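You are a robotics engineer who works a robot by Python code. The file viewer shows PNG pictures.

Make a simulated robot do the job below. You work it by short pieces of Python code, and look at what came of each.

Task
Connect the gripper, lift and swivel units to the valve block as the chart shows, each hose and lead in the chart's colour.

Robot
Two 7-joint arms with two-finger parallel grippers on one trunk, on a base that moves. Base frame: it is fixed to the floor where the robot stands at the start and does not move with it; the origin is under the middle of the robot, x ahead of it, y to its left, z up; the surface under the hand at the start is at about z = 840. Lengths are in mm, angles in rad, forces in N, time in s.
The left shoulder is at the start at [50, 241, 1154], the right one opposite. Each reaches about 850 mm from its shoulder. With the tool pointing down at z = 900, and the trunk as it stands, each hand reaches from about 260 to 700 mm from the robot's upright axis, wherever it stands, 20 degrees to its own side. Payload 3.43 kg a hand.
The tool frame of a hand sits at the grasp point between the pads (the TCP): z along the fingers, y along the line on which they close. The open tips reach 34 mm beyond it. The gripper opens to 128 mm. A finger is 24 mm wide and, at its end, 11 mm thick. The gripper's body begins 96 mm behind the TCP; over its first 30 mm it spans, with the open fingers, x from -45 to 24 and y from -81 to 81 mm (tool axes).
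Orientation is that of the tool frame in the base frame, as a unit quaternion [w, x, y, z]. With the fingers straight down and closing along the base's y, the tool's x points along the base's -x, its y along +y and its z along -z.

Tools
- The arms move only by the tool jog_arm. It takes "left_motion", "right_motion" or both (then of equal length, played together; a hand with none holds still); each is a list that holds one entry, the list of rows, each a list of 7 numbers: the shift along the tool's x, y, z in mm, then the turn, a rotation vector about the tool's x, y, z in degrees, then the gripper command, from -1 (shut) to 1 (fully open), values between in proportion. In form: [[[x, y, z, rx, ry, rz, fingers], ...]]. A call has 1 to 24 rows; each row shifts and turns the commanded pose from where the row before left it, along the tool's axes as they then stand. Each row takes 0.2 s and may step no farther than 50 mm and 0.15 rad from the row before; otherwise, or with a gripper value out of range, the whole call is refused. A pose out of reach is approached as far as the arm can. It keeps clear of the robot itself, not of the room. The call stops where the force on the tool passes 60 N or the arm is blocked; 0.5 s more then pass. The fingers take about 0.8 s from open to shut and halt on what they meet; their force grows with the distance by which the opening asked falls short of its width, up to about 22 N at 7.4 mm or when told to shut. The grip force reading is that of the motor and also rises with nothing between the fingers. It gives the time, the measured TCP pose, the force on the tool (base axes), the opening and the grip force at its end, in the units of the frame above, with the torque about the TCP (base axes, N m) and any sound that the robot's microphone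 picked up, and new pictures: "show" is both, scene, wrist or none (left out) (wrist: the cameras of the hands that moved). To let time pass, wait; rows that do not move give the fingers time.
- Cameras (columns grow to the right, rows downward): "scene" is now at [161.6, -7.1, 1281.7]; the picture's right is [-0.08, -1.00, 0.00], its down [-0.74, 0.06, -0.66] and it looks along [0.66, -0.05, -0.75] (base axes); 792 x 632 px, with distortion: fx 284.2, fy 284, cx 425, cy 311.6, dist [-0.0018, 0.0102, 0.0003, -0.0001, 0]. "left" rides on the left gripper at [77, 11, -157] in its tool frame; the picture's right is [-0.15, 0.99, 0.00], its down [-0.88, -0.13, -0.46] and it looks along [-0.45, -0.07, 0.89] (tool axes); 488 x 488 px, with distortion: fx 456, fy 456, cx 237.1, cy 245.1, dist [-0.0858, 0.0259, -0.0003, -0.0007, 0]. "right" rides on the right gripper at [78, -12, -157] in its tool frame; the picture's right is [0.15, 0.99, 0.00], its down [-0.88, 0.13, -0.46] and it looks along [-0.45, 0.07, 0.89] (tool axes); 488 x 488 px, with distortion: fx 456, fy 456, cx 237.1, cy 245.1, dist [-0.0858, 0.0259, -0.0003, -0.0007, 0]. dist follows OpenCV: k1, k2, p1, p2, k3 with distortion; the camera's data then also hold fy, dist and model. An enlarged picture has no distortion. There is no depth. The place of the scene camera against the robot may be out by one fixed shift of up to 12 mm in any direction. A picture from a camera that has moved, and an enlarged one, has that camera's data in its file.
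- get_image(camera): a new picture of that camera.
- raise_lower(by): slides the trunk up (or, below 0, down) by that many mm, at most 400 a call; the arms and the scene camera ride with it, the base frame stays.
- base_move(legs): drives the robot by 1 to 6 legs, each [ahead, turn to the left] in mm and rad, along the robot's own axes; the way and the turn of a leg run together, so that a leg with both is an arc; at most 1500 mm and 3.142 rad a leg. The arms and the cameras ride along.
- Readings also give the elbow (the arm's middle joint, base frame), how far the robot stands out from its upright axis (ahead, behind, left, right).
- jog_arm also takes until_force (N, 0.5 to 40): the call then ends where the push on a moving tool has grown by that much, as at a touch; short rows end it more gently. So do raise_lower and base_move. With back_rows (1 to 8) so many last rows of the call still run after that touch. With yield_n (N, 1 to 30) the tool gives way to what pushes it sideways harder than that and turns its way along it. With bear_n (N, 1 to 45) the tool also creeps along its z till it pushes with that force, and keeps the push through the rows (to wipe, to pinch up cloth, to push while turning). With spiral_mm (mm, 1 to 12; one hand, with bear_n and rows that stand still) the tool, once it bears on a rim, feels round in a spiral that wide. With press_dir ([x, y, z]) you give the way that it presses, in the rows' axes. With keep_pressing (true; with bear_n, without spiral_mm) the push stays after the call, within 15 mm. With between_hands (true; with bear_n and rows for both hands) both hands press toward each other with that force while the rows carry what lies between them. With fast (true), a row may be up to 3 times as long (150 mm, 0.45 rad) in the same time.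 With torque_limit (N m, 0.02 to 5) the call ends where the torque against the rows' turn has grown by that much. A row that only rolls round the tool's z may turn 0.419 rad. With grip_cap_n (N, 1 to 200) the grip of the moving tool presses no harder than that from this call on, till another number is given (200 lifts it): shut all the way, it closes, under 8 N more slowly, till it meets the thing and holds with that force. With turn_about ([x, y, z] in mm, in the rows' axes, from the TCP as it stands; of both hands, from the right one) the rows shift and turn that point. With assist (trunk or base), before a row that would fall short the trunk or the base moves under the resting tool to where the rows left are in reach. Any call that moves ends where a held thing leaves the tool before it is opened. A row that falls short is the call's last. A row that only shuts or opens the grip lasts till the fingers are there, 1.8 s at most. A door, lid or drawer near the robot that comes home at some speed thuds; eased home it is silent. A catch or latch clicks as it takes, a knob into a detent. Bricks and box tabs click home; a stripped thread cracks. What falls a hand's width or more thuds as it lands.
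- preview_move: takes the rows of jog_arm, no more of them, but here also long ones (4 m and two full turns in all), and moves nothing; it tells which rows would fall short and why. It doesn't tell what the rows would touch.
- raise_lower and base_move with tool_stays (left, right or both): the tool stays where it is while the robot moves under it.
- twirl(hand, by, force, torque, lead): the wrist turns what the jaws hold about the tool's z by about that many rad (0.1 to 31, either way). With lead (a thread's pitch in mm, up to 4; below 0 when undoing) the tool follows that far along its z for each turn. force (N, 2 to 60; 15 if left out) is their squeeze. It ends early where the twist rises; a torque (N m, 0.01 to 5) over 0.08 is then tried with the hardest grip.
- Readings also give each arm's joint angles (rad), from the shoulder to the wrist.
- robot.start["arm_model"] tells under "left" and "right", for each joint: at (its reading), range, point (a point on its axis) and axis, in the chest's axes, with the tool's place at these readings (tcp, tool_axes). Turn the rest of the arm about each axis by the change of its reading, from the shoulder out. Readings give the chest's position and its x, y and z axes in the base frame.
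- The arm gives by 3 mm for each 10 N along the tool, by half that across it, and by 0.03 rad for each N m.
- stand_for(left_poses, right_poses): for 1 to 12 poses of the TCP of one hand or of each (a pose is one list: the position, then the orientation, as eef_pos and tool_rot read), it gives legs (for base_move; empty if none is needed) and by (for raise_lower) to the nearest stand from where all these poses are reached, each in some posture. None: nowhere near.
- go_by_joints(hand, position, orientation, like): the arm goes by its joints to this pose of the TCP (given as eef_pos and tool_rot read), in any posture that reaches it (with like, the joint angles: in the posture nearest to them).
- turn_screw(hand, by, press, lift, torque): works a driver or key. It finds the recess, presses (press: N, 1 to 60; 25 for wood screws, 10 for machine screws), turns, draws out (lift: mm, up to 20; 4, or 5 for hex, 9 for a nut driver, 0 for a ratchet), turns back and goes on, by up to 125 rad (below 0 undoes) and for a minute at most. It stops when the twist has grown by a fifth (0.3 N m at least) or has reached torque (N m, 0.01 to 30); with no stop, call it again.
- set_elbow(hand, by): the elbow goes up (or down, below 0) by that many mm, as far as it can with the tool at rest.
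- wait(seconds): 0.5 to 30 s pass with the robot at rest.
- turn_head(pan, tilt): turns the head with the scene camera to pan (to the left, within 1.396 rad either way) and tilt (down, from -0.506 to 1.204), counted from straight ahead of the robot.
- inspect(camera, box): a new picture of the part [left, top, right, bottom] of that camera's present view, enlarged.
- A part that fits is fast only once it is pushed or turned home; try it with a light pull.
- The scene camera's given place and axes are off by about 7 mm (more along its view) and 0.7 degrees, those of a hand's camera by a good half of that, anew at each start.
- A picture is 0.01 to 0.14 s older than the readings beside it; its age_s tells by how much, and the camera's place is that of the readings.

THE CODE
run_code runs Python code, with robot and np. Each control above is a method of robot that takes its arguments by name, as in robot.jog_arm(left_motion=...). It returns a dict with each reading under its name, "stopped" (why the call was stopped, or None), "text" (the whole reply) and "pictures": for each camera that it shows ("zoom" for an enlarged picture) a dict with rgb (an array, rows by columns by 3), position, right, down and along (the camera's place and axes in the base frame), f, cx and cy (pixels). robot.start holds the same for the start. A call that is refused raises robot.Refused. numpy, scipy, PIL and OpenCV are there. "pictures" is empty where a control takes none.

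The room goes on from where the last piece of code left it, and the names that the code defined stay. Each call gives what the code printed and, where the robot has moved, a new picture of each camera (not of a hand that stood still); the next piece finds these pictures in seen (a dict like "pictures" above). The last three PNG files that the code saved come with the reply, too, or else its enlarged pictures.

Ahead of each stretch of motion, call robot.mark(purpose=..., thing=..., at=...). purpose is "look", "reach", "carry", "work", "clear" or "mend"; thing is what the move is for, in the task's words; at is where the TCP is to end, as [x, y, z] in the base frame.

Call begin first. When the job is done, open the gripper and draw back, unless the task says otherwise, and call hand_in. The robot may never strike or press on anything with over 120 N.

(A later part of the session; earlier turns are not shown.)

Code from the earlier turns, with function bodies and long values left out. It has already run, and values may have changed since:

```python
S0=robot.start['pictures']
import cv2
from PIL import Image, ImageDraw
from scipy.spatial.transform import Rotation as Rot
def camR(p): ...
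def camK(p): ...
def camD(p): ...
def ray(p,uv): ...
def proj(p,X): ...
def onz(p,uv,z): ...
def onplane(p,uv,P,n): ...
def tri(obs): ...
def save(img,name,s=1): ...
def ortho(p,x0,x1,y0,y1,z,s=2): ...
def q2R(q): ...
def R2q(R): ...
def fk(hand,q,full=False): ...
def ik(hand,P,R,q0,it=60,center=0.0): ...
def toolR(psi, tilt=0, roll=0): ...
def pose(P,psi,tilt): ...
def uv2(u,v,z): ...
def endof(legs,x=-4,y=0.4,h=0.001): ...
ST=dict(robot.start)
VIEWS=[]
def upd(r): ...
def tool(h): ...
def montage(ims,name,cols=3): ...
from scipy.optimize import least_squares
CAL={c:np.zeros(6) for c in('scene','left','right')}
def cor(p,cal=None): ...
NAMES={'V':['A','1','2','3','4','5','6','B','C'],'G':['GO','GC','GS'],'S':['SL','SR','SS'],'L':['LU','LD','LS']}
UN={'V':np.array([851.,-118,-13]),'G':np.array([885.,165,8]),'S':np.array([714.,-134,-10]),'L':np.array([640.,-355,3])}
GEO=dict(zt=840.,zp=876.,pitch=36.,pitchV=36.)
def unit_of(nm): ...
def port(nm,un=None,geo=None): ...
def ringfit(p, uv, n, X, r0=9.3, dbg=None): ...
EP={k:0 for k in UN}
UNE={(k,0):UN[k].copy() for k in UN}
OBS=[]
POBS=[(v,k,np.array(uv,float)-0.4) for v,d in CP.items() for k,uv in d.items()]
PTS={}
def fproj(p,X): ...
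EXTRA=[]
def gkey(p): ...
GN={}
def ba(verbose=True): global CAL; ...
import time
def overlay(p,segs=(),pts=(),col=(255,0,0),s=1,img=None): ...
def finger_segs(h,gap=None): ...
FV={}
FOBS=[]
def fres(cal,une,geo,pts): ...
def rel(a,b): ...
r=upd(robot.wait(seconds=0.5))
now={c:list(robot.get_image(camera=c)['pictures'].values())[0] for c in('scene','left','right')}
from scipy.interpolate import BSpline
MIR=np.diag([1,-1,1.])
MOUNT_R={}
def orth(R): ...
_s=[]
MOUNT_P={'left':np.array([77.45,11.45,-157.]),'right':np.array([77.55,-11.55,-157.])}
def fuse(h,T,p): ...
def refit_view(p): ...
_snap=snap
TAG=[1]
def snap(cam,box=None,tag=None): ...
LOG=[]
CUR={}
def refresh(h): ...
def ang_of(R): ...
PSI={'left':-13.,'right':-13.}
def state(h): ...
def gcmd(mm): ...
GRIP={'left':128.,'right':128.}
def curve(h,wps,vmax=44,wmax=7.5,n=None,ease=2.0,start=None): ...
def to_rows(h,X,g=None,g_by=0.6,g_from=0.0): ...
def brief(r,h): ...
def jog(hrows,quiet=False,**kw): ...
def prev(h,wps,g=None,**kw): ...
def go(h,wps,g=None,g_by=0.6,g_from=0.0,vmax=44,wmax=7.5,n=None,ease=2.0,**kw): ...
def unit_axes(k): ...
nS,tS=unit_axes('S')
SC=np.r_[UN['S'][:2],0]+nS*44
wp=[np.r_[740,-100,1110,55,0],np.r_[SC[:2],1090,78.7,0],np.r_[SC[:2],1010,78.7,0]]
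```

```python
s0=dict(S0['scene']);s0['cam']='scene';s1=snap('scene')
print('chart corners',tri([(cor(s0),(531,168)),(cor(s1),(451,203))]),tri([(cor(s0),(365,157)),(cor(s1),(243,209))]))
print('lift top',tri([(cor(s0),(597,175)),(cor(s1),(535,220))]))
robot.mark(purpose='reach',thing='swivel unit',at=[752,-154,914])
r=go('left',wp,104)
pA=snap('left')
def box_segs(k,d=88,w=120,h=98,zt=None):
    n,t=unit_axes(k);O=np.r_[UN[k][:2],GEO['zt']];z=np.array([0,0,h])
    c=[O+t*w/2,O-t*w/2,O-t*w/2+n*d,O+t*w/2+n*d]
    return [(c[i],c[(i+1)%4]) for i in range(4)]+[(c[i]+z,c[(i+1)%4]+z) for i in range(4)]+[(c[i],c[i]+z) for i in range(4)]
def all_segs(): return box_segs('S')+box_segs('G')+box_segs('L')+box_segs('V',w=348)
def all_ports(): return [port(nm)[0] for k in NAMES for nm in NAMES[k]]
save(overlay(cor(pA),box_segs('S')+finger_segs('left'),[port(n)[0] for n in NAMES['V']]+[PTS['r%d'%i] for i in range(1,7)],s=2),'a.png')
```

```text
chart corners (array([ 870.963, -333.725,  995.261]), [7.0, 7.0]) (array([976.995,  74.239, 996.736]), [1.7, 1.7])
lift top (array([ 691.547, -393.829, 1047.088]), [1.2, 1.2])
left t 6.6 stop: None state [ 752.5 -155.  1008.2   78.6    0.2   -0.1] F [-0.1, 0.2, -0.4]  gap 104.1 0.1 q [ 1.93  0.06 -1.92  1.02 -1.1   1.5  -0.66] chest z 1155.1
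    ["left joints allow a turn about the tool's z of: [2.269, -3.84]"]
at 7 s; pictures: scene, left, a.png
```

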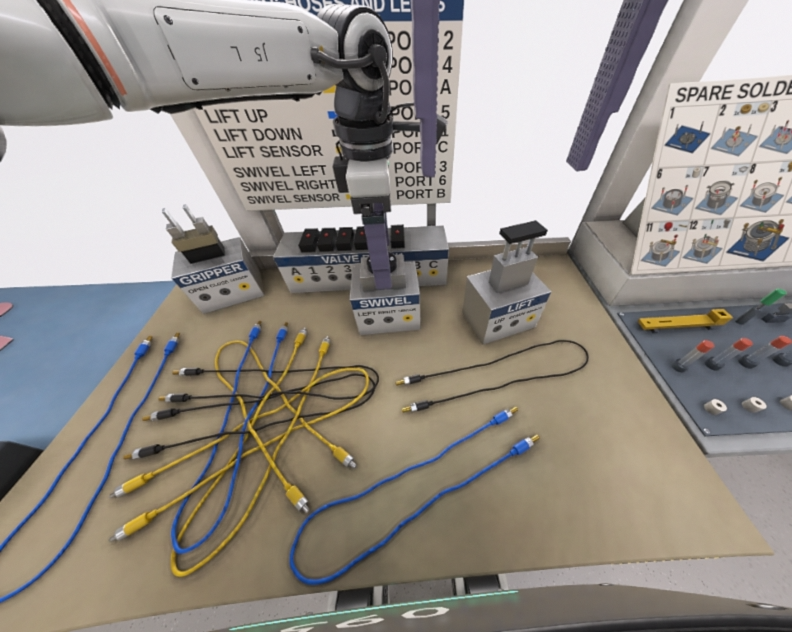

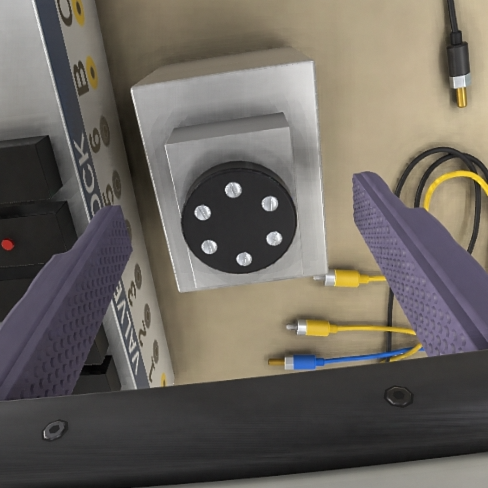

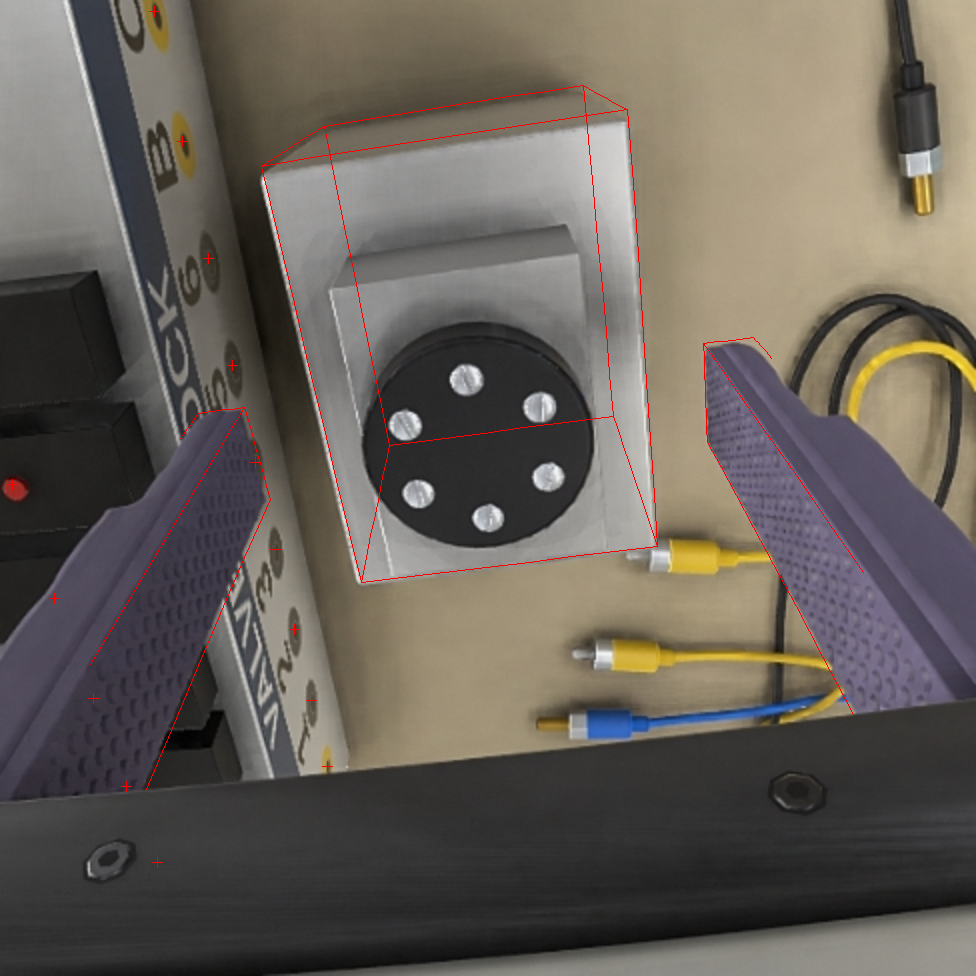

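```python
for k,uv in dict(S_s3=(466,379),S_s4=(539,407),S_s5=(548,476),S_s6=(487,517),S_s1=(417,493),S_s2=(405,424),r5=(15,489),S_FRt=(626,120),S_FLt=(656,546),V_FLb=(349,758)).items():
    if k!='V_FLb': POBS.append((pA['id'],k,(np.array(uv)+0.5)/2-0.5))
pz=snap('left',[20,0,180,160]);pz2=snap('left',[90,250,230,390])
def add_ports(p,names,minin=45,show=True):
    out=[]
    for nm in names:
        X,n=port(nm);c=cor(p,CAL[p['cam']]+GN.get(gkey(p),0));uv=proj(c,X);H,W=p['rgb'].shape[:2]
        if not(0<uv[0]<W and 0<uv[1]<H): continue
        f=ringfit(c,uv,n,X,9.5)
        if f is None: continue
        e=onplane(c,f[0],X,n)-X
        ok=f[2]>=minin and abs(f[1]-9.5)<0.5
        out.append((nm,np.round([e@np.array([-n[1],n[0],0]),e[2]],2).tolist(),round(f[1],2),int(f[2]),ok))
        if ok: OBS.append((p['id'],nm,EP[unit_of(nm)],f[0]))
    if show: print(p['id'],p['cam'],out)
for nm,uv in dict(C=(178,36),B=(219,223),**{'6':(258,400)}).items(): pass
save(overlay(cor(pz),pts=all_ports()),'a.png');save(overlay(cor(pz2),pts=all_ports()),'b.png')
pz3=snap('left',[255,255,405,405]);save(pz3['rgb'],'c.png')
```

```text
at 7 s; pictures: a.png, b.png, c.png
```

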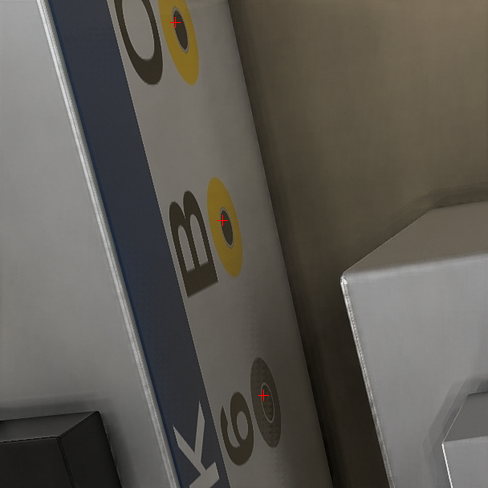

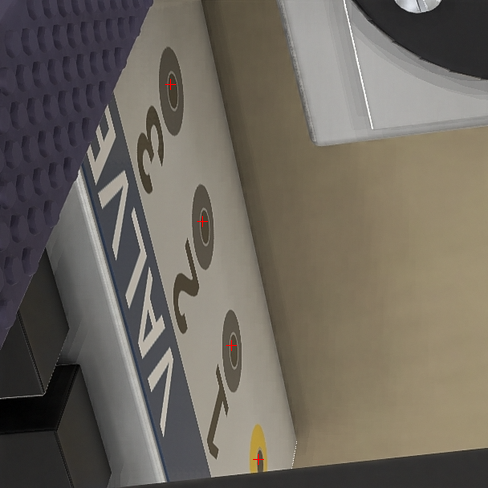

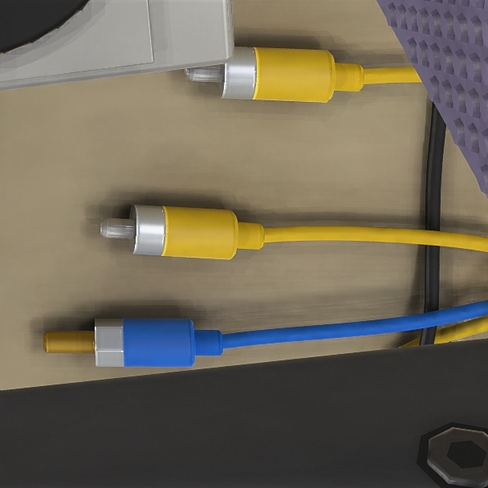

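```python
for p,d in((pz,{'C':(181,30),'B':(226,227),'6':(266,402)}),(pz2,{'3':(172,91),'2':(203,226),'1':(232,351)})):
    for nm,uv in d.items():
        X,n=port(nm);f=ringfit(cor(p),uv,n,X,9.5);print(nm,f);OBS.append((p['id'],nm,0,f[0] if f and f[2]>40 else np.array(uv,float)))
POBS[:]=[o for o in POBS if o[1] not in('V_FLb','S_FRb')];PTS.pop('V_FLb');PTS.pop('S_FRb')
def ba(verbose=True,fixcal=False):
    for k in {k for _,k,_ in POBS}:
        if k not in PTS: PTS[k]=tri([(cor(VIEWS[v]),uv) for v,kk,uv in POBS if kk==k])[0]
    cams=list(CAL);uk=list(UNE);gk=list(GEO);pk=list(PTS)
    vids=sorted({o[0] for o in OBS}|{o[0] for o in POBS});grp=sorted({gkey(VIEWS[v]) for v in vids})
    x0=np.r_[np.concatenate([CAL[c] for c in cams]),np.concatenate([UNE[k] for k in uk]),[GEO[k] for k in gk],np.concatenate([PTS[k] for k in pk]),np.concatenate([GN.get(g,np.zeros(6)) for g in grp])]
    def un(x):
        i=0;cal={c:x[i+6*j:i+6*j+6] for j,c in enumerate(cams)};i+=18
        une={k:x[i+3*j:i+3*j+3] for j,k in enumerate(uk)};i+=3*len(uk)
        geo={k:x[i+j] for j,k in enumerate(gk)};i+=len(gk)
        pts={k:x[i+3*j:i+3*j+3] for j,k in enumerate(pk)};i+=3*len(pk)
        gn={g:x[i+6*j:i+6*j+6] for j,g in enumerate(grp)}
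        return cal,une,geo,pts,gn
    ALL=[(o[0],o[1],o[3]) for o in OBS]+list(POBS);no=len(OBS)
    R0=np.array([orth(camR(VIEWS[v])) for v,_,_ in ALL]);P0=np.array([VIEWS[v]['position'] for v,_,_ in ALL],float)
    N0=np.array([cv2.undistortPoints(np.array([[uv]],float),camK(VIEWS[v]),camD(VIEWS[v])).reshape(2) for v,_,uv in ALL])
    ci=np.array([cams.index(VIEWS[v]['cam']) for v,_,_ in ALL]);gi=np.array([grp.index(gkey(VIEWS[v])) for v,_,_ in ALL])
    ui=np.array([uk.index((unit_of(o[1]),o[2])) for o in OBS]);isV=np.array([unit_of(o[1])=='V' for o in OBS])
    off=np.array([(len(NAMES[unit_of(o[1])])-1)/2-NAMES[unit_of(o[1])].index(o[1]) for o in OBS]);pi=np.array([pk.index(k) for _,k,_ in POBS])
    sig=np.r_[np.full(no,0.15),np.full(len(POBS),0.5)][:,None]
    gs=np.array([[.8,.8,.8,.1,.1,.1] if g[0]=='scene' else [.6,.6,.6,.08,.08,.08] for g in grp])
    def res(x,det=False):
        cal,une,geo,pts,gn=un(x);G=np.array(list(gn.values()));c=np.array(list(cal.values()))[ci]+G[gi]
        u=np.array(list(une.values()))[ui];a=np.radians(u[:,2]);o=off*np.where(isV,geo['pitchV'],geo['pitch'])
        X=np.r_[np.c_[u[:,0]-np.sin(a)*o,u[:,1]+np.cos(a)*o,np.full(no,geo['zp'])],np.array(list(pts.values()))[pi]]
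        Y=Rot.from_rotvec(np.radians(c[:,3:])).apply(np.einsum('nij,nj->ni',R0,X-P0)-c[:,:3])
        e=Y[:,:2]-N0*Y[:,2:]
        if det: return [(v,k,ee) for (v,k,_),ee in zip(ALL,e)]
        R=[(e/sig).ravel(),[(pts[k][2]-geo['zt'])/0.6 for k in pk if k.endswith('b')],(G/gs).ravel(),[(geo['pitch']-36)/0.1,(geo['pitchV']-36)/0.1]]
        for cc in cams: R.append(cal[cc]/(np.array([7,7,9,.5,.5,.5]) if cc=='scene' else np.array([3,3,4,.3,.3,.3])))
        for f in EXTRA: R.append(f(cal,une,geo,pts))
        return np.concatenate(R)
    f=least_squares(res,x0,loss='soft_l1',f_scale=2.0,x_scale='jac',max_nfev=25)
    cal,une,geo,pts,gn=un(f.x);CAL.update(cal);UNE.update(une);GEO.update(geo);PTS.update(pts);GN.update(gn)
    for k in UN: UN[k]=UNE[(k,EP[k])]
    if verbose:
        sd=np.sqrt(np.diag(np.linalg.pinv(f.jac.T@f.jac)));sc_,su,sg,_,_=un(sd)
        print('cost',round(f.cost,1),len(f.fun))
        for c in cams: print(c,cal[c],sc_[c])
        for k in uk: print(k,une[k],su[k])
        print({k:(round(float(geo[k]),2),round(float(sg[k]),2)) for k in gk})
        print('big:',[(v,k,np.round(e,1).tolist()) for v,k,e in res(f.x,True) if np.linalg.norm(e)>(0.4 if '_' not in k and k[0]!='r' else 1.0)])
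t0=time.time();ba();print(time.time()-t0);print(GN)
nS,tS=unit_axes('S');SC=np.r_[UN['S'][:2],0]+nS*44;print(SC,state('left'))
```

```text
C (array([178.612,  29.69 ]), np.float64(9.497829864573479), np.int64(58))
B (array([224.843, 227.343]), np.float64(9.522701497804624), np.int64(89))
6 (array([265.802, 402.63 ]), np.float64(9.516041077831957), np.int64(88))
3 (array([171.161,  90.929]), np.float64(9.481337783248938), np.int64(85))
2 (array([202.771, 226.458]), np.float64(9.467050692569426), np.int64(85))
1 (array([231.754, 350.423]), np.float64(9.475345183557689), np.int64(85))
cost 37.7 389
scene [10.618  1.933 -2.599 -0.188 -0.064 -0.423] [1.069 1.078 1.442 0.09  0.097 0.096]
left [-0.814 -2.573 -3.515  0.007 -0.077  0.152] [0.453 0.444 1.35  0.085 0.108 0.088]
right [-6.513 -1.574  4.021  0.071  0.089 -0.482] [0.445 0.503 1.367 0.106 0.106 0.09 ]
('V', 0) [ 844.142 -128.589  -13.823] [0.649 0.566 0.096]
('G', 0) [886.148 154.995   8.569] [0.815 0.723 0.208]
('S', 0) [ 708.768 -144.967  -11.322] [0.584 0.514 0.126]
('L', 0) [ 628.332 -363.334    2.893] [0.681 0.639 0.141]
{'zt': (840.55, 1.47), 'zp': (879.08, 1.38), 'pitch': (36.01, 0.06), 'pitchV': (36.0, 0.05), 'fw': (11.68, 0.14), 'fb': (0.75, 0.4), 'fz': (33.62, 0.59)}
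big: []
2.842552900314331
{('left', 's1'): array([-0.059,  0.087,  0.33 ,  0.016,  0.015,  0.038]), ('right', 's0'): array([ 0.224,  0.04 , -0.018,  0.027, -0.008, -0.007]), ('right', 's1'): array([ 0.446,  0.061, -0.137, -0.014, -0.043, -0.006]), ('scene', 's0'): array([ 0.202,  0.366, -0.136, -0.006,  0.008, -0.005]), ('scene', 's1'): array([-0.09 , -0.339,  0.115, -0.001, -0.011, -0.01 ]), ('left', 's2'): array([ 0.042, -0.381, -0.262, -0.025, -0.021,  0.005])}
[ 751.912 -153.605    0.   ] [ 752.5   -154.952 1008.213   78.626    0.168   -0.112]
at 7 s; pictures: none, as the robot has not moved
```

```python
def still(h,g,n=1): return [[0,0,0,0,0,0,gcmd(g)] for _ in range(n)]
X=curve('left',[np.r_[SC[:2],910,78.7,0]],vmax=35)
rows=to_rows('left',X)+still('left',70,1)
r=jog({'left':rows})
S_start=UN['S'].copy()
nV,tV=unit_axes('V')
robot.mark(purpose='carry',thing='swivel unit (45 mm forward, to free ports 4 to B)',at=[float(v) for v in np.r_[SC[:2]-45*nV[:2],910]])
st=state('left');st0=st.copy()
r=go('left',[np.r_[st[:3]-45*nV,st[3:]]],vmax=8,until_force=25)
print(state('left')-st0)
```

```text
left t 8.6 stop: None state [ 752.7 -154.6  912.9   78.7   -0.3    0. ] F [-0.3, 0.6, 0.4]  gap 90.0 21.3 q [ 1.78  0.08 -1.98  1.08 -1.19  1.33 -0.63] chest z 1155.1
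    ["left joints allow a turn about the tool's z of: [2.269, -3.84]"]
left t 10.1 stop: stopped in row 4 (left hand): the force on the tool changed by as much as was asked; the commanded pose now lies on the row's line, as far along as the tool got state [ 740.  -149.7  913.    78.9   -0.5    0.1] F [-6.6, 2.0, 0.3]  gap 89.8 21.9 q [ 1.79  0.11 -1.98  1.16 -1.2   1.32 -0.58] chest z 1154.5
    ["left joints allow a turn about the tool's z of: [2.443, -3.84]", "stopped in row 4 (left hand): the force on the tool changed by as much as was asked; the commanded pose now lies on the row's line, as far along as the tool got"]
[-12.661   4.889   0.094   0.204  -0.208   0.02 ]
at 10 s; pictures: scene, left
```

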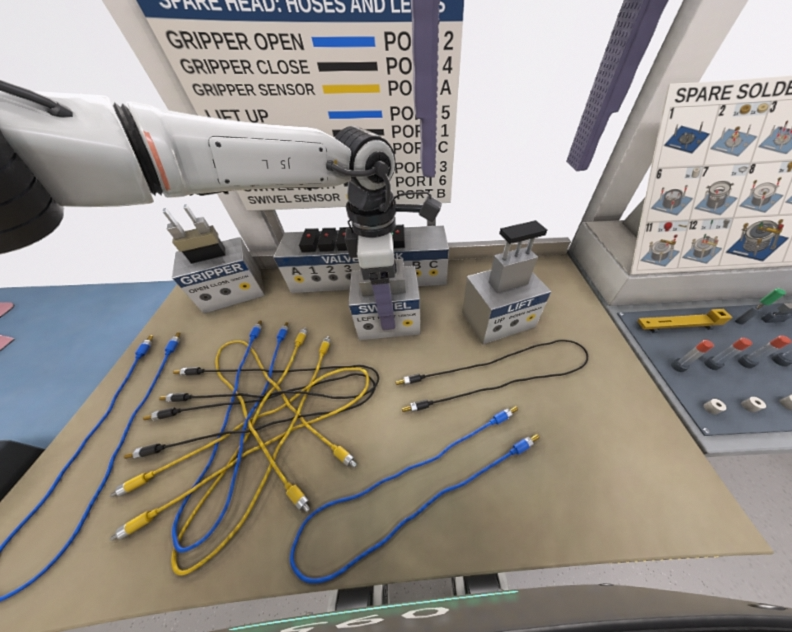

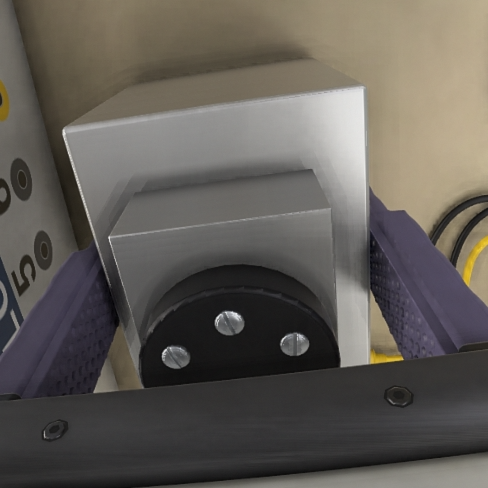

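```python
def unit_pose_from(p,k,clicks):
    c=cor(p);P={}
    for nm,uv in clicks.items():
        X,n=port(nm);X2=onz(c,uv,GEO['zp']);f=ringfit(c,uv,n,X2,9.5);P[nm]=onz(c,f[0],GEO['zp']);print(nm,f,P[nm],P[nm]-X)
    return P
p=snap('scene',[330,265,440,350]);save(overlay(cor(p),box_segs('S'),all_ports()),'a.png')
```

```text
at 10 s; pictures: a.png
```

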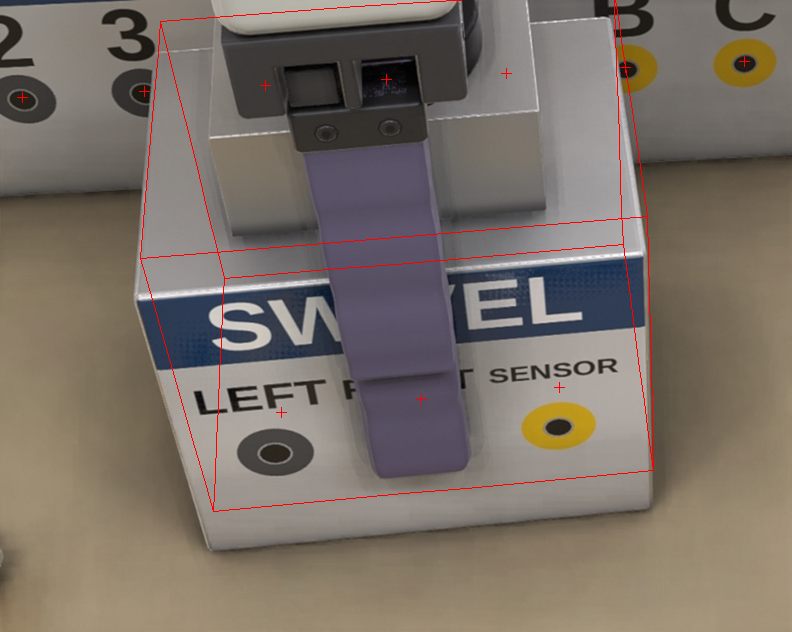

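```python
P=unit_pose_from(p,'S',dict(SL=(275,452),SS=(558,426)))
mid=(P['SL']+P['SS'])/2;done=-(mid[:2]-S_start[:2])@nV[:2];print('moved',done)
st=state('left')
r=go('left',[np.r_[st[:3]-(45-done)*nV,78.7,0,0]],vmax=6,until_force=40)
p=snap('scene',[330,280,440,365])
c=cor(p);d=state('left')[:3]-st0[:3];d[2]=0;print(d)
P=unit_pose_from(p,'S',{nm:proj(c,port(nm)[0]+d) for nm in('SL','SS')})
mid=(P['SL']+P['SS'])/2;print('moved',np.linalg.norm(mid[:2]-S_start[:2]),np.degrees(np.arctan2(*(P['SL']-P['SS'])[:2]*[-1,1])))
```

```text
SL (array([275.129, 452.196]), np.float64(9.484087698424032), np.int64(90)) [ 703.188 -105.775  879.079] [-12.65    3.882   0.   ]
SS (array([558.258, 425.794]), np.float64(9.44585338849868), np.int64(90)) [ 689.234 -176.353  879.079] [-12.464   3.925   0.   ]
moved 13.125833850124435
left t 11.9 stop: None state [ 723.2 -145.5  911.9   79.2   -0.2   -0.3] F [16.5, -3.3, -0.1]  gap 90.1 22.8 q [ 1.82  0.14 -1.98  1.28 -1.22  1.29 -0.49] chest z 1154.5
    ["left joints allow a turn about the tool's z of: [2.443, -3.665]"]
[-29.438   9.06    0.   ]
SL (array([269.027, 402.067]), np.float64(9.461798592788451), np.int64(90)) [ 686.149 -101.722  879.079] [-29.689   7.934   0.   ]
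SS (array([559.767, 373.076]), np.float64(9.408620094900249), np.int64(90)) [ 672.558 -172.361  879.079] [-29.141   7.917   0.   ]
moved 30.463863727691002 -10.89117250428836
at 12 s; pictures: scene, left, 088_zoom.png
```

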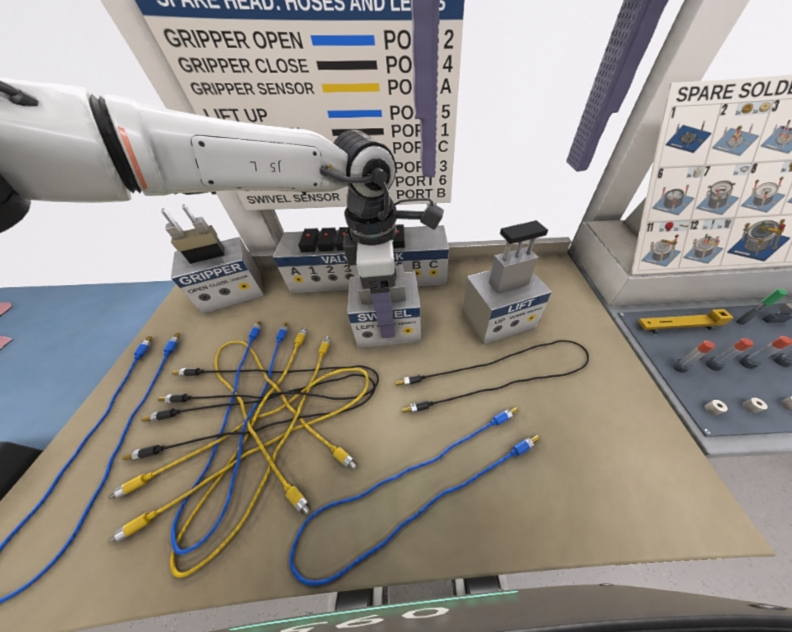

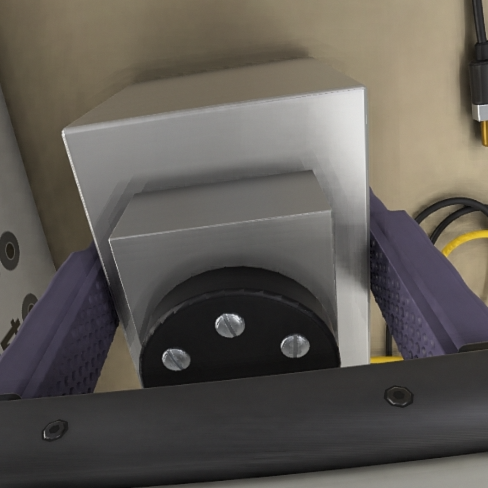

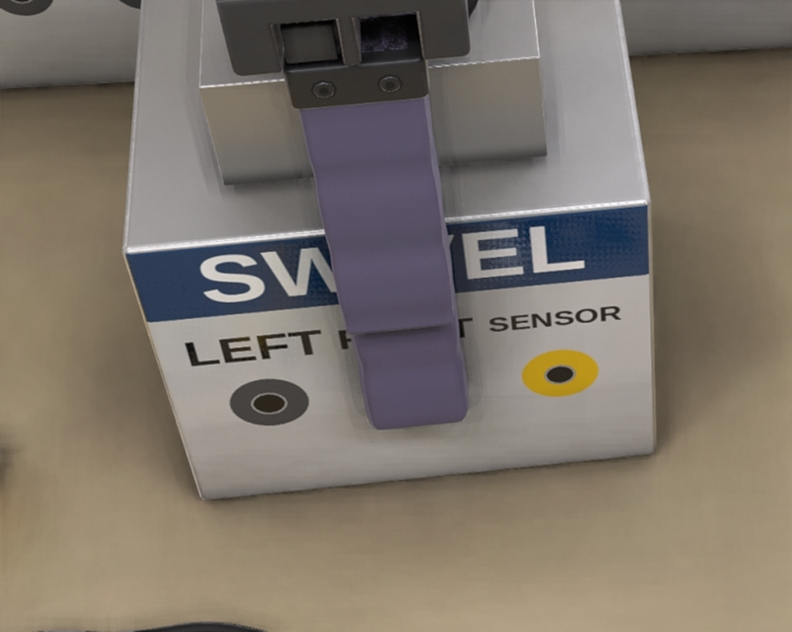

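```python
print(r['text']);print(np.round(LOG[-1][3],2));print(np.round(LOG[-2][3],2))
for l in LOG: print(l[1]['time'],l[1]['chest position'],l[1]['left_eef_pos'],fk('left',l[1]['left_joint angles'])[0]@np.array(l[1]['chest axes'])+l[1]['chest position'])
```

```text
time: 11.9
left_eef_pos: [722.7, -145.3, 911.9]
left_tool_rot: [0.0, -0.637, 0.77, -0.003]
left_force: [16.5, -3.3, -0.1]
left_moment: [-0.03, 0.13, 0.16]
left_finger_gap: 90.1
left_grasp_force: 22.8
left_joint angles: [1.822, 0.143, -1.983, 1.279, -1.218, 1.293, -0.494]
left_elbow: [614.9, 126.9, 1222.9]
right_eef_pos: [602.8, -260.2, 1207.7]
right_tool_rot: [-0.001, 0.114, 0.993, 0.001]
right_force: [-0.6, -0.6, 1.2]
right_moment: [-0.03, 0.02, 0.02]
right_finger_gap: 128.3
right_grasp_force: 0.0
right_joint angles: [2.121, 0.414, -1.405, 1.4, -1.098, 2.009, -2.004]
right_elbow: [422.7, -460.7, 1310.0]
left joints allow a turn about the tool's z of: [2.443, -3.665]
trunk travel left (down, up): [-326.0, 75.0]
robot x, y, heading: [208.7, -52.4, -0.227]
stands out: [585.0, 280.0, 338.0, 414.0]
chest position: [212.7, -53.2, 1154.5]
chest axes: [[0.9739, -0.2268, -0.0021], [0.2269, 0.9739, -0.0001], [0.0021, -0.0004, 1.0]]
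head pan, tilt: [-0.079, 0.843]
[[-0.13  2.65  0.    0.   -0.04  0.02  0.09]
 [-0.25  5.31  0.    0.01 -0.08  0.03  0.09]
 [-0.25  5.31  0.    0.01 -0.08  0.03  0.09]
 [-0.24  5.31  0.    0.01 -0.08  0.03  0.09]
 [-0.24  5.31  0.    0.01 -0.08  0.03  0.09]
 [-0.24  5.31  0.    0.01 -0.08  0.03  0.09]
 [-0.12  2.65  0.    0.   -0.04  0.02  0.09]]
[[-0.17  3.75  0.    0.    0.   -0.    0.09]
 [-0.33  7.49  0.   -0.    0.    0.    0.09]
 [-0.33  7.49  0.    0.    0.    0.    0.09]
 [-0.33  7.49  0.    0.    0.    0.    0.09]
 [-0.33  7.49  0.    0.    0.    0.    0.09]
 [-0.33  7.49  0.    0.    0.    0.    0.09]
 [-0.17  3.75  0.   -0.    0.   -0.    0.09]]
6.6 [211.9, -52.9, 1155.1] [752.1, -154.8, 1008.1] [ 752.155 -155.116 1008.307]
8.6 [212.1, -53.2, 1155.1] [752.8, -154.1, 912.6] [ 753.147 -153.627  913.944]
10.1 [209.4, -53.8, 1154.5] [740.6, -149.5, 913.0] [ 738.835 -151.039  912.112]
11.9 [212.7, -53.2, 1154.5] [722.7, -145.3, 911.9] [ 722.88  -144.664  912.423]
at 12 s; pictures: none, as the robot has not moved
```

```python
def lin(h,d,n,g=None):
    P,R=CUR[h];v=R.T@np.array(d,float)/n
    return [[float(v[0]),float(v[1]),float(v[2]),0,0,0,gcmd(GRIP[h] if g is None else g)] for _ in range(n)]
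r=jog({'left':lin('left',-14*nV,3)},until_force=40)
p=snap('scene',[330,290,440,375])
c=cor(p);d=state('left')[:3]-st0[:3];d[2]=0;print(d,r['chest position'])
P=unit_pose_from(p,'S',{nm:proj(c,port(nm)[0]+d) for nm in('SL','SS')})
mid=(P['SL']+P['SS'])/2;print('moved',np.linalg.norm(mid[:2]-S_start[:2]),np.degrees(np.arctan2(*(P['SL']-P['SS'])[:2]*[-1,1])))
```

```text
left t 12.9 stop: None state [ 707.7 -141.7  912.1   79.1   -0.    -0.3] F [15.0, -3.7, 0.3]  gap 90.0 22.3 q [ 1.84  0.16 -1.98  1.36 -1.23  1.28 -0.44] chest z 1153.5
    ["left joints allow a turn about the tool's z of: [2.618, -3.665]"]
[-44.966  12.887   0.   ] [212.8, -53.4, 1153.5]
SL (array([265.727, 378.199]), np.float64(9.433073520706946), np.int64(90)) [671.995 -98.259 879.079] [-43.843  11.397   0.   ]
SS (array([562.24 , 348.975]), np.float64(9.39159702608992), np.int64(90)) [ 658.127 -168.919  879.079] [-43.571  11.359   0.   ]
moved 45.1637786490798 -11.103994301952618
at 13 s; pictures: scene, left, 092_zoom.png
```

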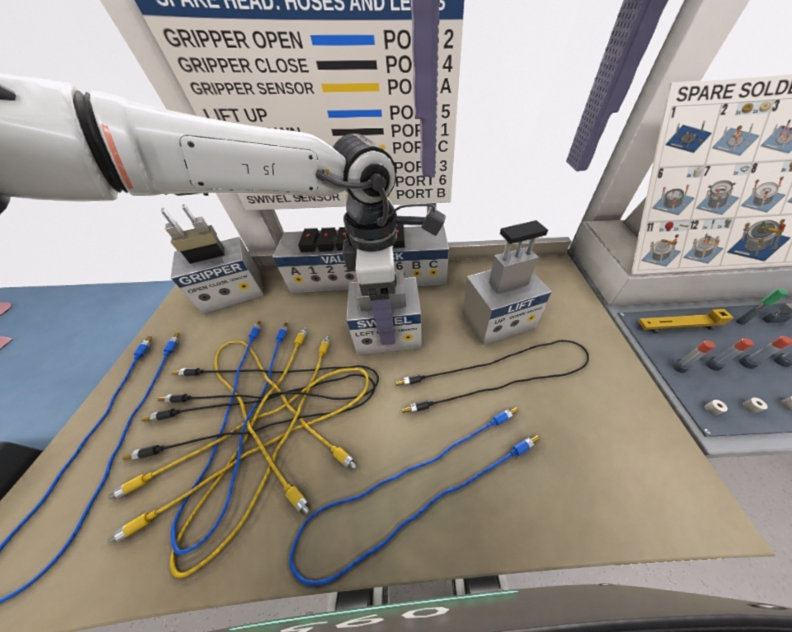

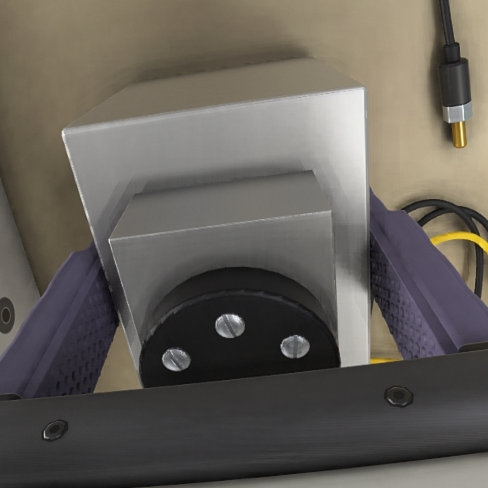

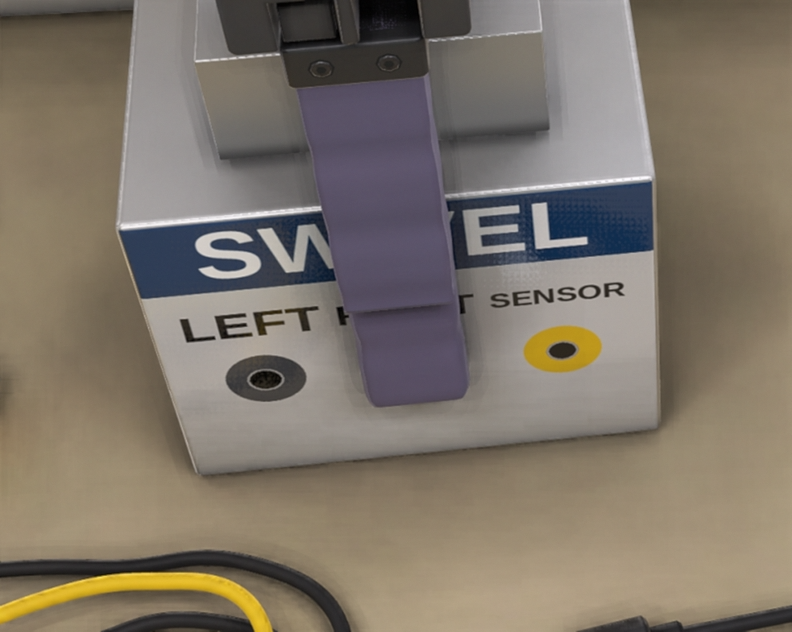

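```python
EP['S']=1;UNE[('S',1)]=np.r_[mid[:2],-11.1];UN['S']=UNE[('S',1)]
def patch(p,C,psi,z=None,L=50,W=30,s=6,gn=True):
    # top view round C, plug heading to the right
    c=cor(p,CAL[p['cam']]+(GN.get(gkey(p),0) if gn else 0));a=np.radians(psi);e=np.array([np.cos(a),np.sin(a),0]);t=np.array([-e[1],e[0],0])
    A,B=np.meshgrid(np.arange(-L,L,1/s),np.arange(W,-W,-1/s));C=np.array([C[0],C[1],GEO['zt']+7 if z is None else z])
    uv=proj(c,(C+A[...,None]*e+B[...,None]*t).reshape(-1,3)).reshape(*A.shape,2).astype(np.float32)
    im=Image.fromarray(cv2.remap(p['rgb'],uv[...,0],uv[...,1],cv2.INTER_CUBIC));d=ImageDraw.Draw(im)
    for k in range(-L,L+1,10): d.line([((k+L)*s,0),((k+L)*s,8 if k else 20)],fill='red');d.text(((k+L)*s+2,8),str(k),fill='red')
    for k in range(-W,W+1,10): d.line([(0,(W-k)*s),(8 if k else 20,(W-k)*s)],fill='red')
    return np.array(im)
c=cor(pz3)
for uv in [(100,229),(133,230),(164,231),(238,235),(264,236),(43,342),(95,342),(123,343),(194,342),(223,342),(200,207),(200,259),(160,319),(160,367)]: print(uv,onz(c,uv,847.5))
pk=snap('left',[408,0,488,160])
c=cor(pz3);y=onz(c,(133,230),847.5);b=onz(c,(95,342),847.5)
montage([patch(pz3,y,-19,s=8,L=45,W=15),patch(pz3,b,-15,s=8,L=45,W=15),patch(pA,onz(cor(pA),(460,88),847.5),90,s=8,L=45,W=15)],'a.png',1)
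```

```text
(100, 229) [767.083  12.221 847.5  ]
(133, 230) [758.66   15.566 847.5  ]
(164, 231) [750.749  18.73  847.5  ]
(238, 235) [731.975  26.828 847.5  ]
(264, 236) [725.333  29.544 847.5  ]
(43, 342) [794.057  45.295 847.5  ]
(95, 342) [780.01   50.269 847.5  ]
(123, 343) [772.552  53.306 847.5  ]
(194, 342) [753.271  59.739 847.5  ]
(223, 342) [745.44   62.512 847.5  ]
(200, 207) [739.362  14.182 847.5  ]
(200, 259) [743.939  31.364 847.5  ]
(160, 319) [760.163  48.304 847.5  ]
(160, 367) [764.993  65.559 847.5  ]
at 13 s; pictures: a.png
```

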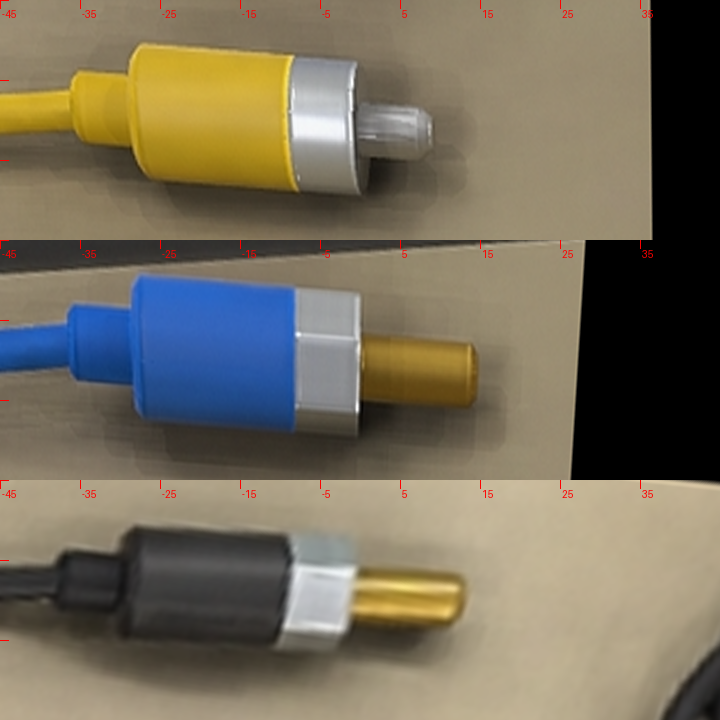

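```python
from scipy.optimize import minimize
PR=6.9
def parts(col): return [(-60,-36.5,2.0,'c'),(-36.5,-28.5,3.6,'b'),(-28.5,-8,6.8,'b'),(-8,0,6.8,'n'),(0,8.6,2.5,'p') if col=='Y' else (0,14.3,3.1,'p')]
def pinlen(col): return 9.0 if col=='Y' else 14.5
def cg(p): return cor(p,CAL[p['cam']]+GN.get(gkey(p),0))
_A=np.radians(np.arange(0,360,15))
def hulls(c,S,e,col):
    a=np.cross(e,[0,0,1.]);a/=np.linalg.norm(a);b=np.cross(a,e);ring=np.cos(_A)[:,None]*a+np.sin(_A)[:,None]*b
    out=[];pr=parts(col)
    W=proj(c,np.concatenate([np.r_[S+e*a0+ring*r,S+e*a1+ring*r] for a0,a1,r,l in pr])).reshape(len(pr),-1,2)
    for (a0,a1,r,l),w in zip(pr,W): out.append((abs((S+e*(a0+a1)/2-c['position'])@e),l,cv2.convexHull(w.astype(np.float32)).reshape(-1,2)))
    out.sort(key=lambda o:-o[0]);return out
def sig(x): return 1/(1+np.exp(-np.clip(x,-30,30)))
def colmask(rgb,col):
    g=rgb.astype(np.float32);s=g.sum(2)+30;R,G,B=g[...,0],g[...,1],g[...,2]
    yel=((R+G)/2-B)/s
    if col=='B': m=sig(((B-R)/s-0.13)/0.025)
    elif col=='Y': m=sig((yel-0.2)/0.02)
    else: m=sig((85-g.max(2))/8)*sig((0.055-np.abs(yel+0.005))/0.012)
    return m,sig((yel-0.17)/0.02)
def fit_generic(p,col,f,x0,step,occl=None,c=None):
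    c=c or cg(p);S,e=f(x0);w=proj(c,np.array([S-e*45,S+e*22]));ppm=c['f']/np.linalg.norm(S-c['position'])
    H,W=p['rgb'].shape[:2];lo=np.clip(w.min(0)-16*ppm,0,[W-2,H-2]).astype(int);hi=np.clip(w.max(0)+16*ppm,2,[W,H]).astype(int)
    roi=p['rgb'][lo[1]:hi[1],lo[0]:hi[0]];sc_=4.0/ppm;size=(max(2,int(roi.shape[1]*sc_)),max(2,int(roi.shape[0]*sc_)));sx=np.array(size)/(hi-lo)
    roi=cv2.resize(roi,size,interpolation=cv2.INTER_CUBIC if sc_>1 else cv2.INTER_AREA)
    mb,mp=colmask(roi,col);wt=np.ones_like(mb)
    if occl is not None: wt=cv2.resize((~occl[lo[1]:hi[1],lo[0]:hi[0]]).astype(np.float32),size)
    def cost(x,bl):
        S,e=f(x);L=np.zeros((size[1]*2,size[0]*2),np.uint8)
        for _,l,hh in hulls(c,S,e,col):
            cv2.fillConvexPoly(L,np.round((((hh+0.5-lo)*sx*2)-0.5)*16).astype(np.int32),{'c':0,'b':1,'n':2,'p':3}[l],shift=4)
        rb=cv2.resize((L==1).astype(np.float32),size,interpolation=cv2.INTER_AREA)
        v=(rb*(1-2*bl[0])*wt).sum()
        if col!='Y': v+=(cv2.resize((L==3).astype(np.float32),size,interpolation=cv2.INTER_AREA)*(0.8-2*bl[1])*wt).sum()
        return v/16
    x=np.array(x0,float)
    for s_,k in((8,1.0),(1.5,0.3)):
        bl=[cv2.GaussianBlur(m,(0,0),s_) for m in(mb,mp)]
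        o=minimize(cost,x,args=(bl,),method='Nelder-Mead',options=dict(initial_simplex=np.r_[[x],x+np.diag(step)*k],xatol=0.03,fatol=0.05,maxfev=250));x=o.x
    return x,o.fun
def evec(psi,pitch=0):
    a,b=np.radians([psi,pitch]);return np.array([np.cos(a)*np.cos(b),np.sin(a)*np.cos(b),np.sin(b)])
def fit_plug(p,col,x0,z=None,occl=None):
    z=GEO['zt']+PR if z is None else z
    return fit_generic(p,col,lambda x:(np.array([x[0],x[1],z]),evec(x[2])),x0,[3,3,6],occl)
def draw_plug(p,S,e,col,img=None,c=None,colr=(255,0,0),s=1):
    c=c or cg(p);img=(p['rgb'] if img is None else img).copy()
    for _,l,hh in hulls(c,S,e,col):
        if l!='c': cv2.polylines(img,[np.round(((hh+0.5)*s-0.5)*16).astype(np.int32)],True,colr,1,cv2.LINE_AA,4)
    return img
def crop(img,uv,half,out=260):
    M=np.array([[out/(2*half),0,out/2-uv[0]*out/(2*half)],[0,out/(2*half),out/2-uv[1]*out/(2*half)]]);return cv2.warpAffine(img,M,(out,out),flags=cv2.INTER_CUBIC)
def look_at(cam,X,mm=45):
    p=snap(cam);c=cg(p);uv=proj(c,X);H,W=p['rgb'].shape[:2];VIEWS[p['id']]['rgb']=p['rgb']
    hw=max(mm*c['f']/((np.array(X)-c['position'])@c['along']),W/12);hh=hw*H/W
    if cam=='scene': hw,hh=max(hw*1.25,66),max(hw,53)
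    x0=np.clip(uv[0]-hw,0,W-2*hw);y0=np.clip(uv[1]-hh,0,H-2*hh)
    return snap(cam,[max(0,x0),max(0,y0),min(W,x0+2*hw),min(H,y0+2*hh)])
s1=snap('scene');c=cg(s1)
CK=dict(B1a=((151,337),(139,354)),B1b=((179,333),(167,351)),B2a=((260,321),(252,337)),B2b=((286,322),(279,340)),Y1a=((304,328),(297,346)),Y1b=((327,337),(321,355)),
K2a=((173,372),(200,372)),K2b=((158,399),(190,398)),K3a=((143,417),(178,411)),K3b=((124,457),(161,447)),Y2a=((110,496),(150,476)),Y2b=((110,540),(155,513)),
Y3a=((307,511),(288,486)),Y3b=((354,466),(335,448)),K1a=((395,382),(425,376)),K1b=((402,410),(432,402)),B3a=((518,407),(492,422)),B3b=((539,434),(510,453)))
PL={};ims=[]
def locate(nm,x0=None,cam='scene',z=None):
    x0=PL[nm] if x0 is None else x0;z=GEO['zt']+PR if z is None else z;col=nm[0]
    C=np.r_[x0[:2],z]-12*evec(x0[2]);p=look_at(cam,C);x,f=fit_plug(p,col,x0,z);c=cg(p)
    S=np.r_[x[:2],z];C=S-12*evec(x[2])
    im=crop(draw_plug(p,S,evec(x[2]),col),proj(c,C),42*c['f']/((C-c['position'])@c['along']))
    cv2.putText(im,nm,(4,16),0,0.55,(255,255,255),2);return x,f,im,p
for nm,(t,b) in CK.items():
    T=onz(c,t,847.4);B=onz(c,b,847.4);e=(T-B)/np.linalg.norm(T-B);S=(T+B)/2+e*(36.5-pinlen(nm[0]))/2
    x,f,im,p=locate(nm,np.r_[S[:2],np.degrees(np.arctan2(e[1],e[0]))]);PL[nm]=x;ims.append(im);print(nm,x.round(1),round(f))
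montage(ims,'a.png',6)
```

```text
B1a [822.  294.2  -9.4] -1004
B1b [814.2 247.1  -9.4] -861
B2a [799.7 101.1 -16.6] -523
B2b [778.8  50.9 -18.7] -468
Y1a [756.2  15.7 -23.9] -392
Y1b [721.2 -25.4 -22.4] -359
K2a [729.9 217.4  74.6] -451
K2b [683.2 226.7  74.3] -467
K3a [656.5 239.6  85.8] -601
K3b [603.  246.4  85.8] -543
Y2a [557.2 250.4 106.1] -1109
Y2b [506.3 232.2 108.1] -1225
Y3a [ 464.4   24.8 -145.7] -571
Y3b [ 496.3  -38.6 -142.4] -404
K1a [ 593.1 -142.2   87.2] -271
K1b [ 545.1 -140.2   87.4] -306
B3a [ 490.6 -284.5  -80.6] -504
B3b [ 443.5 -292.2  -80.7] -595
at 13 s; pictures: a.png
```

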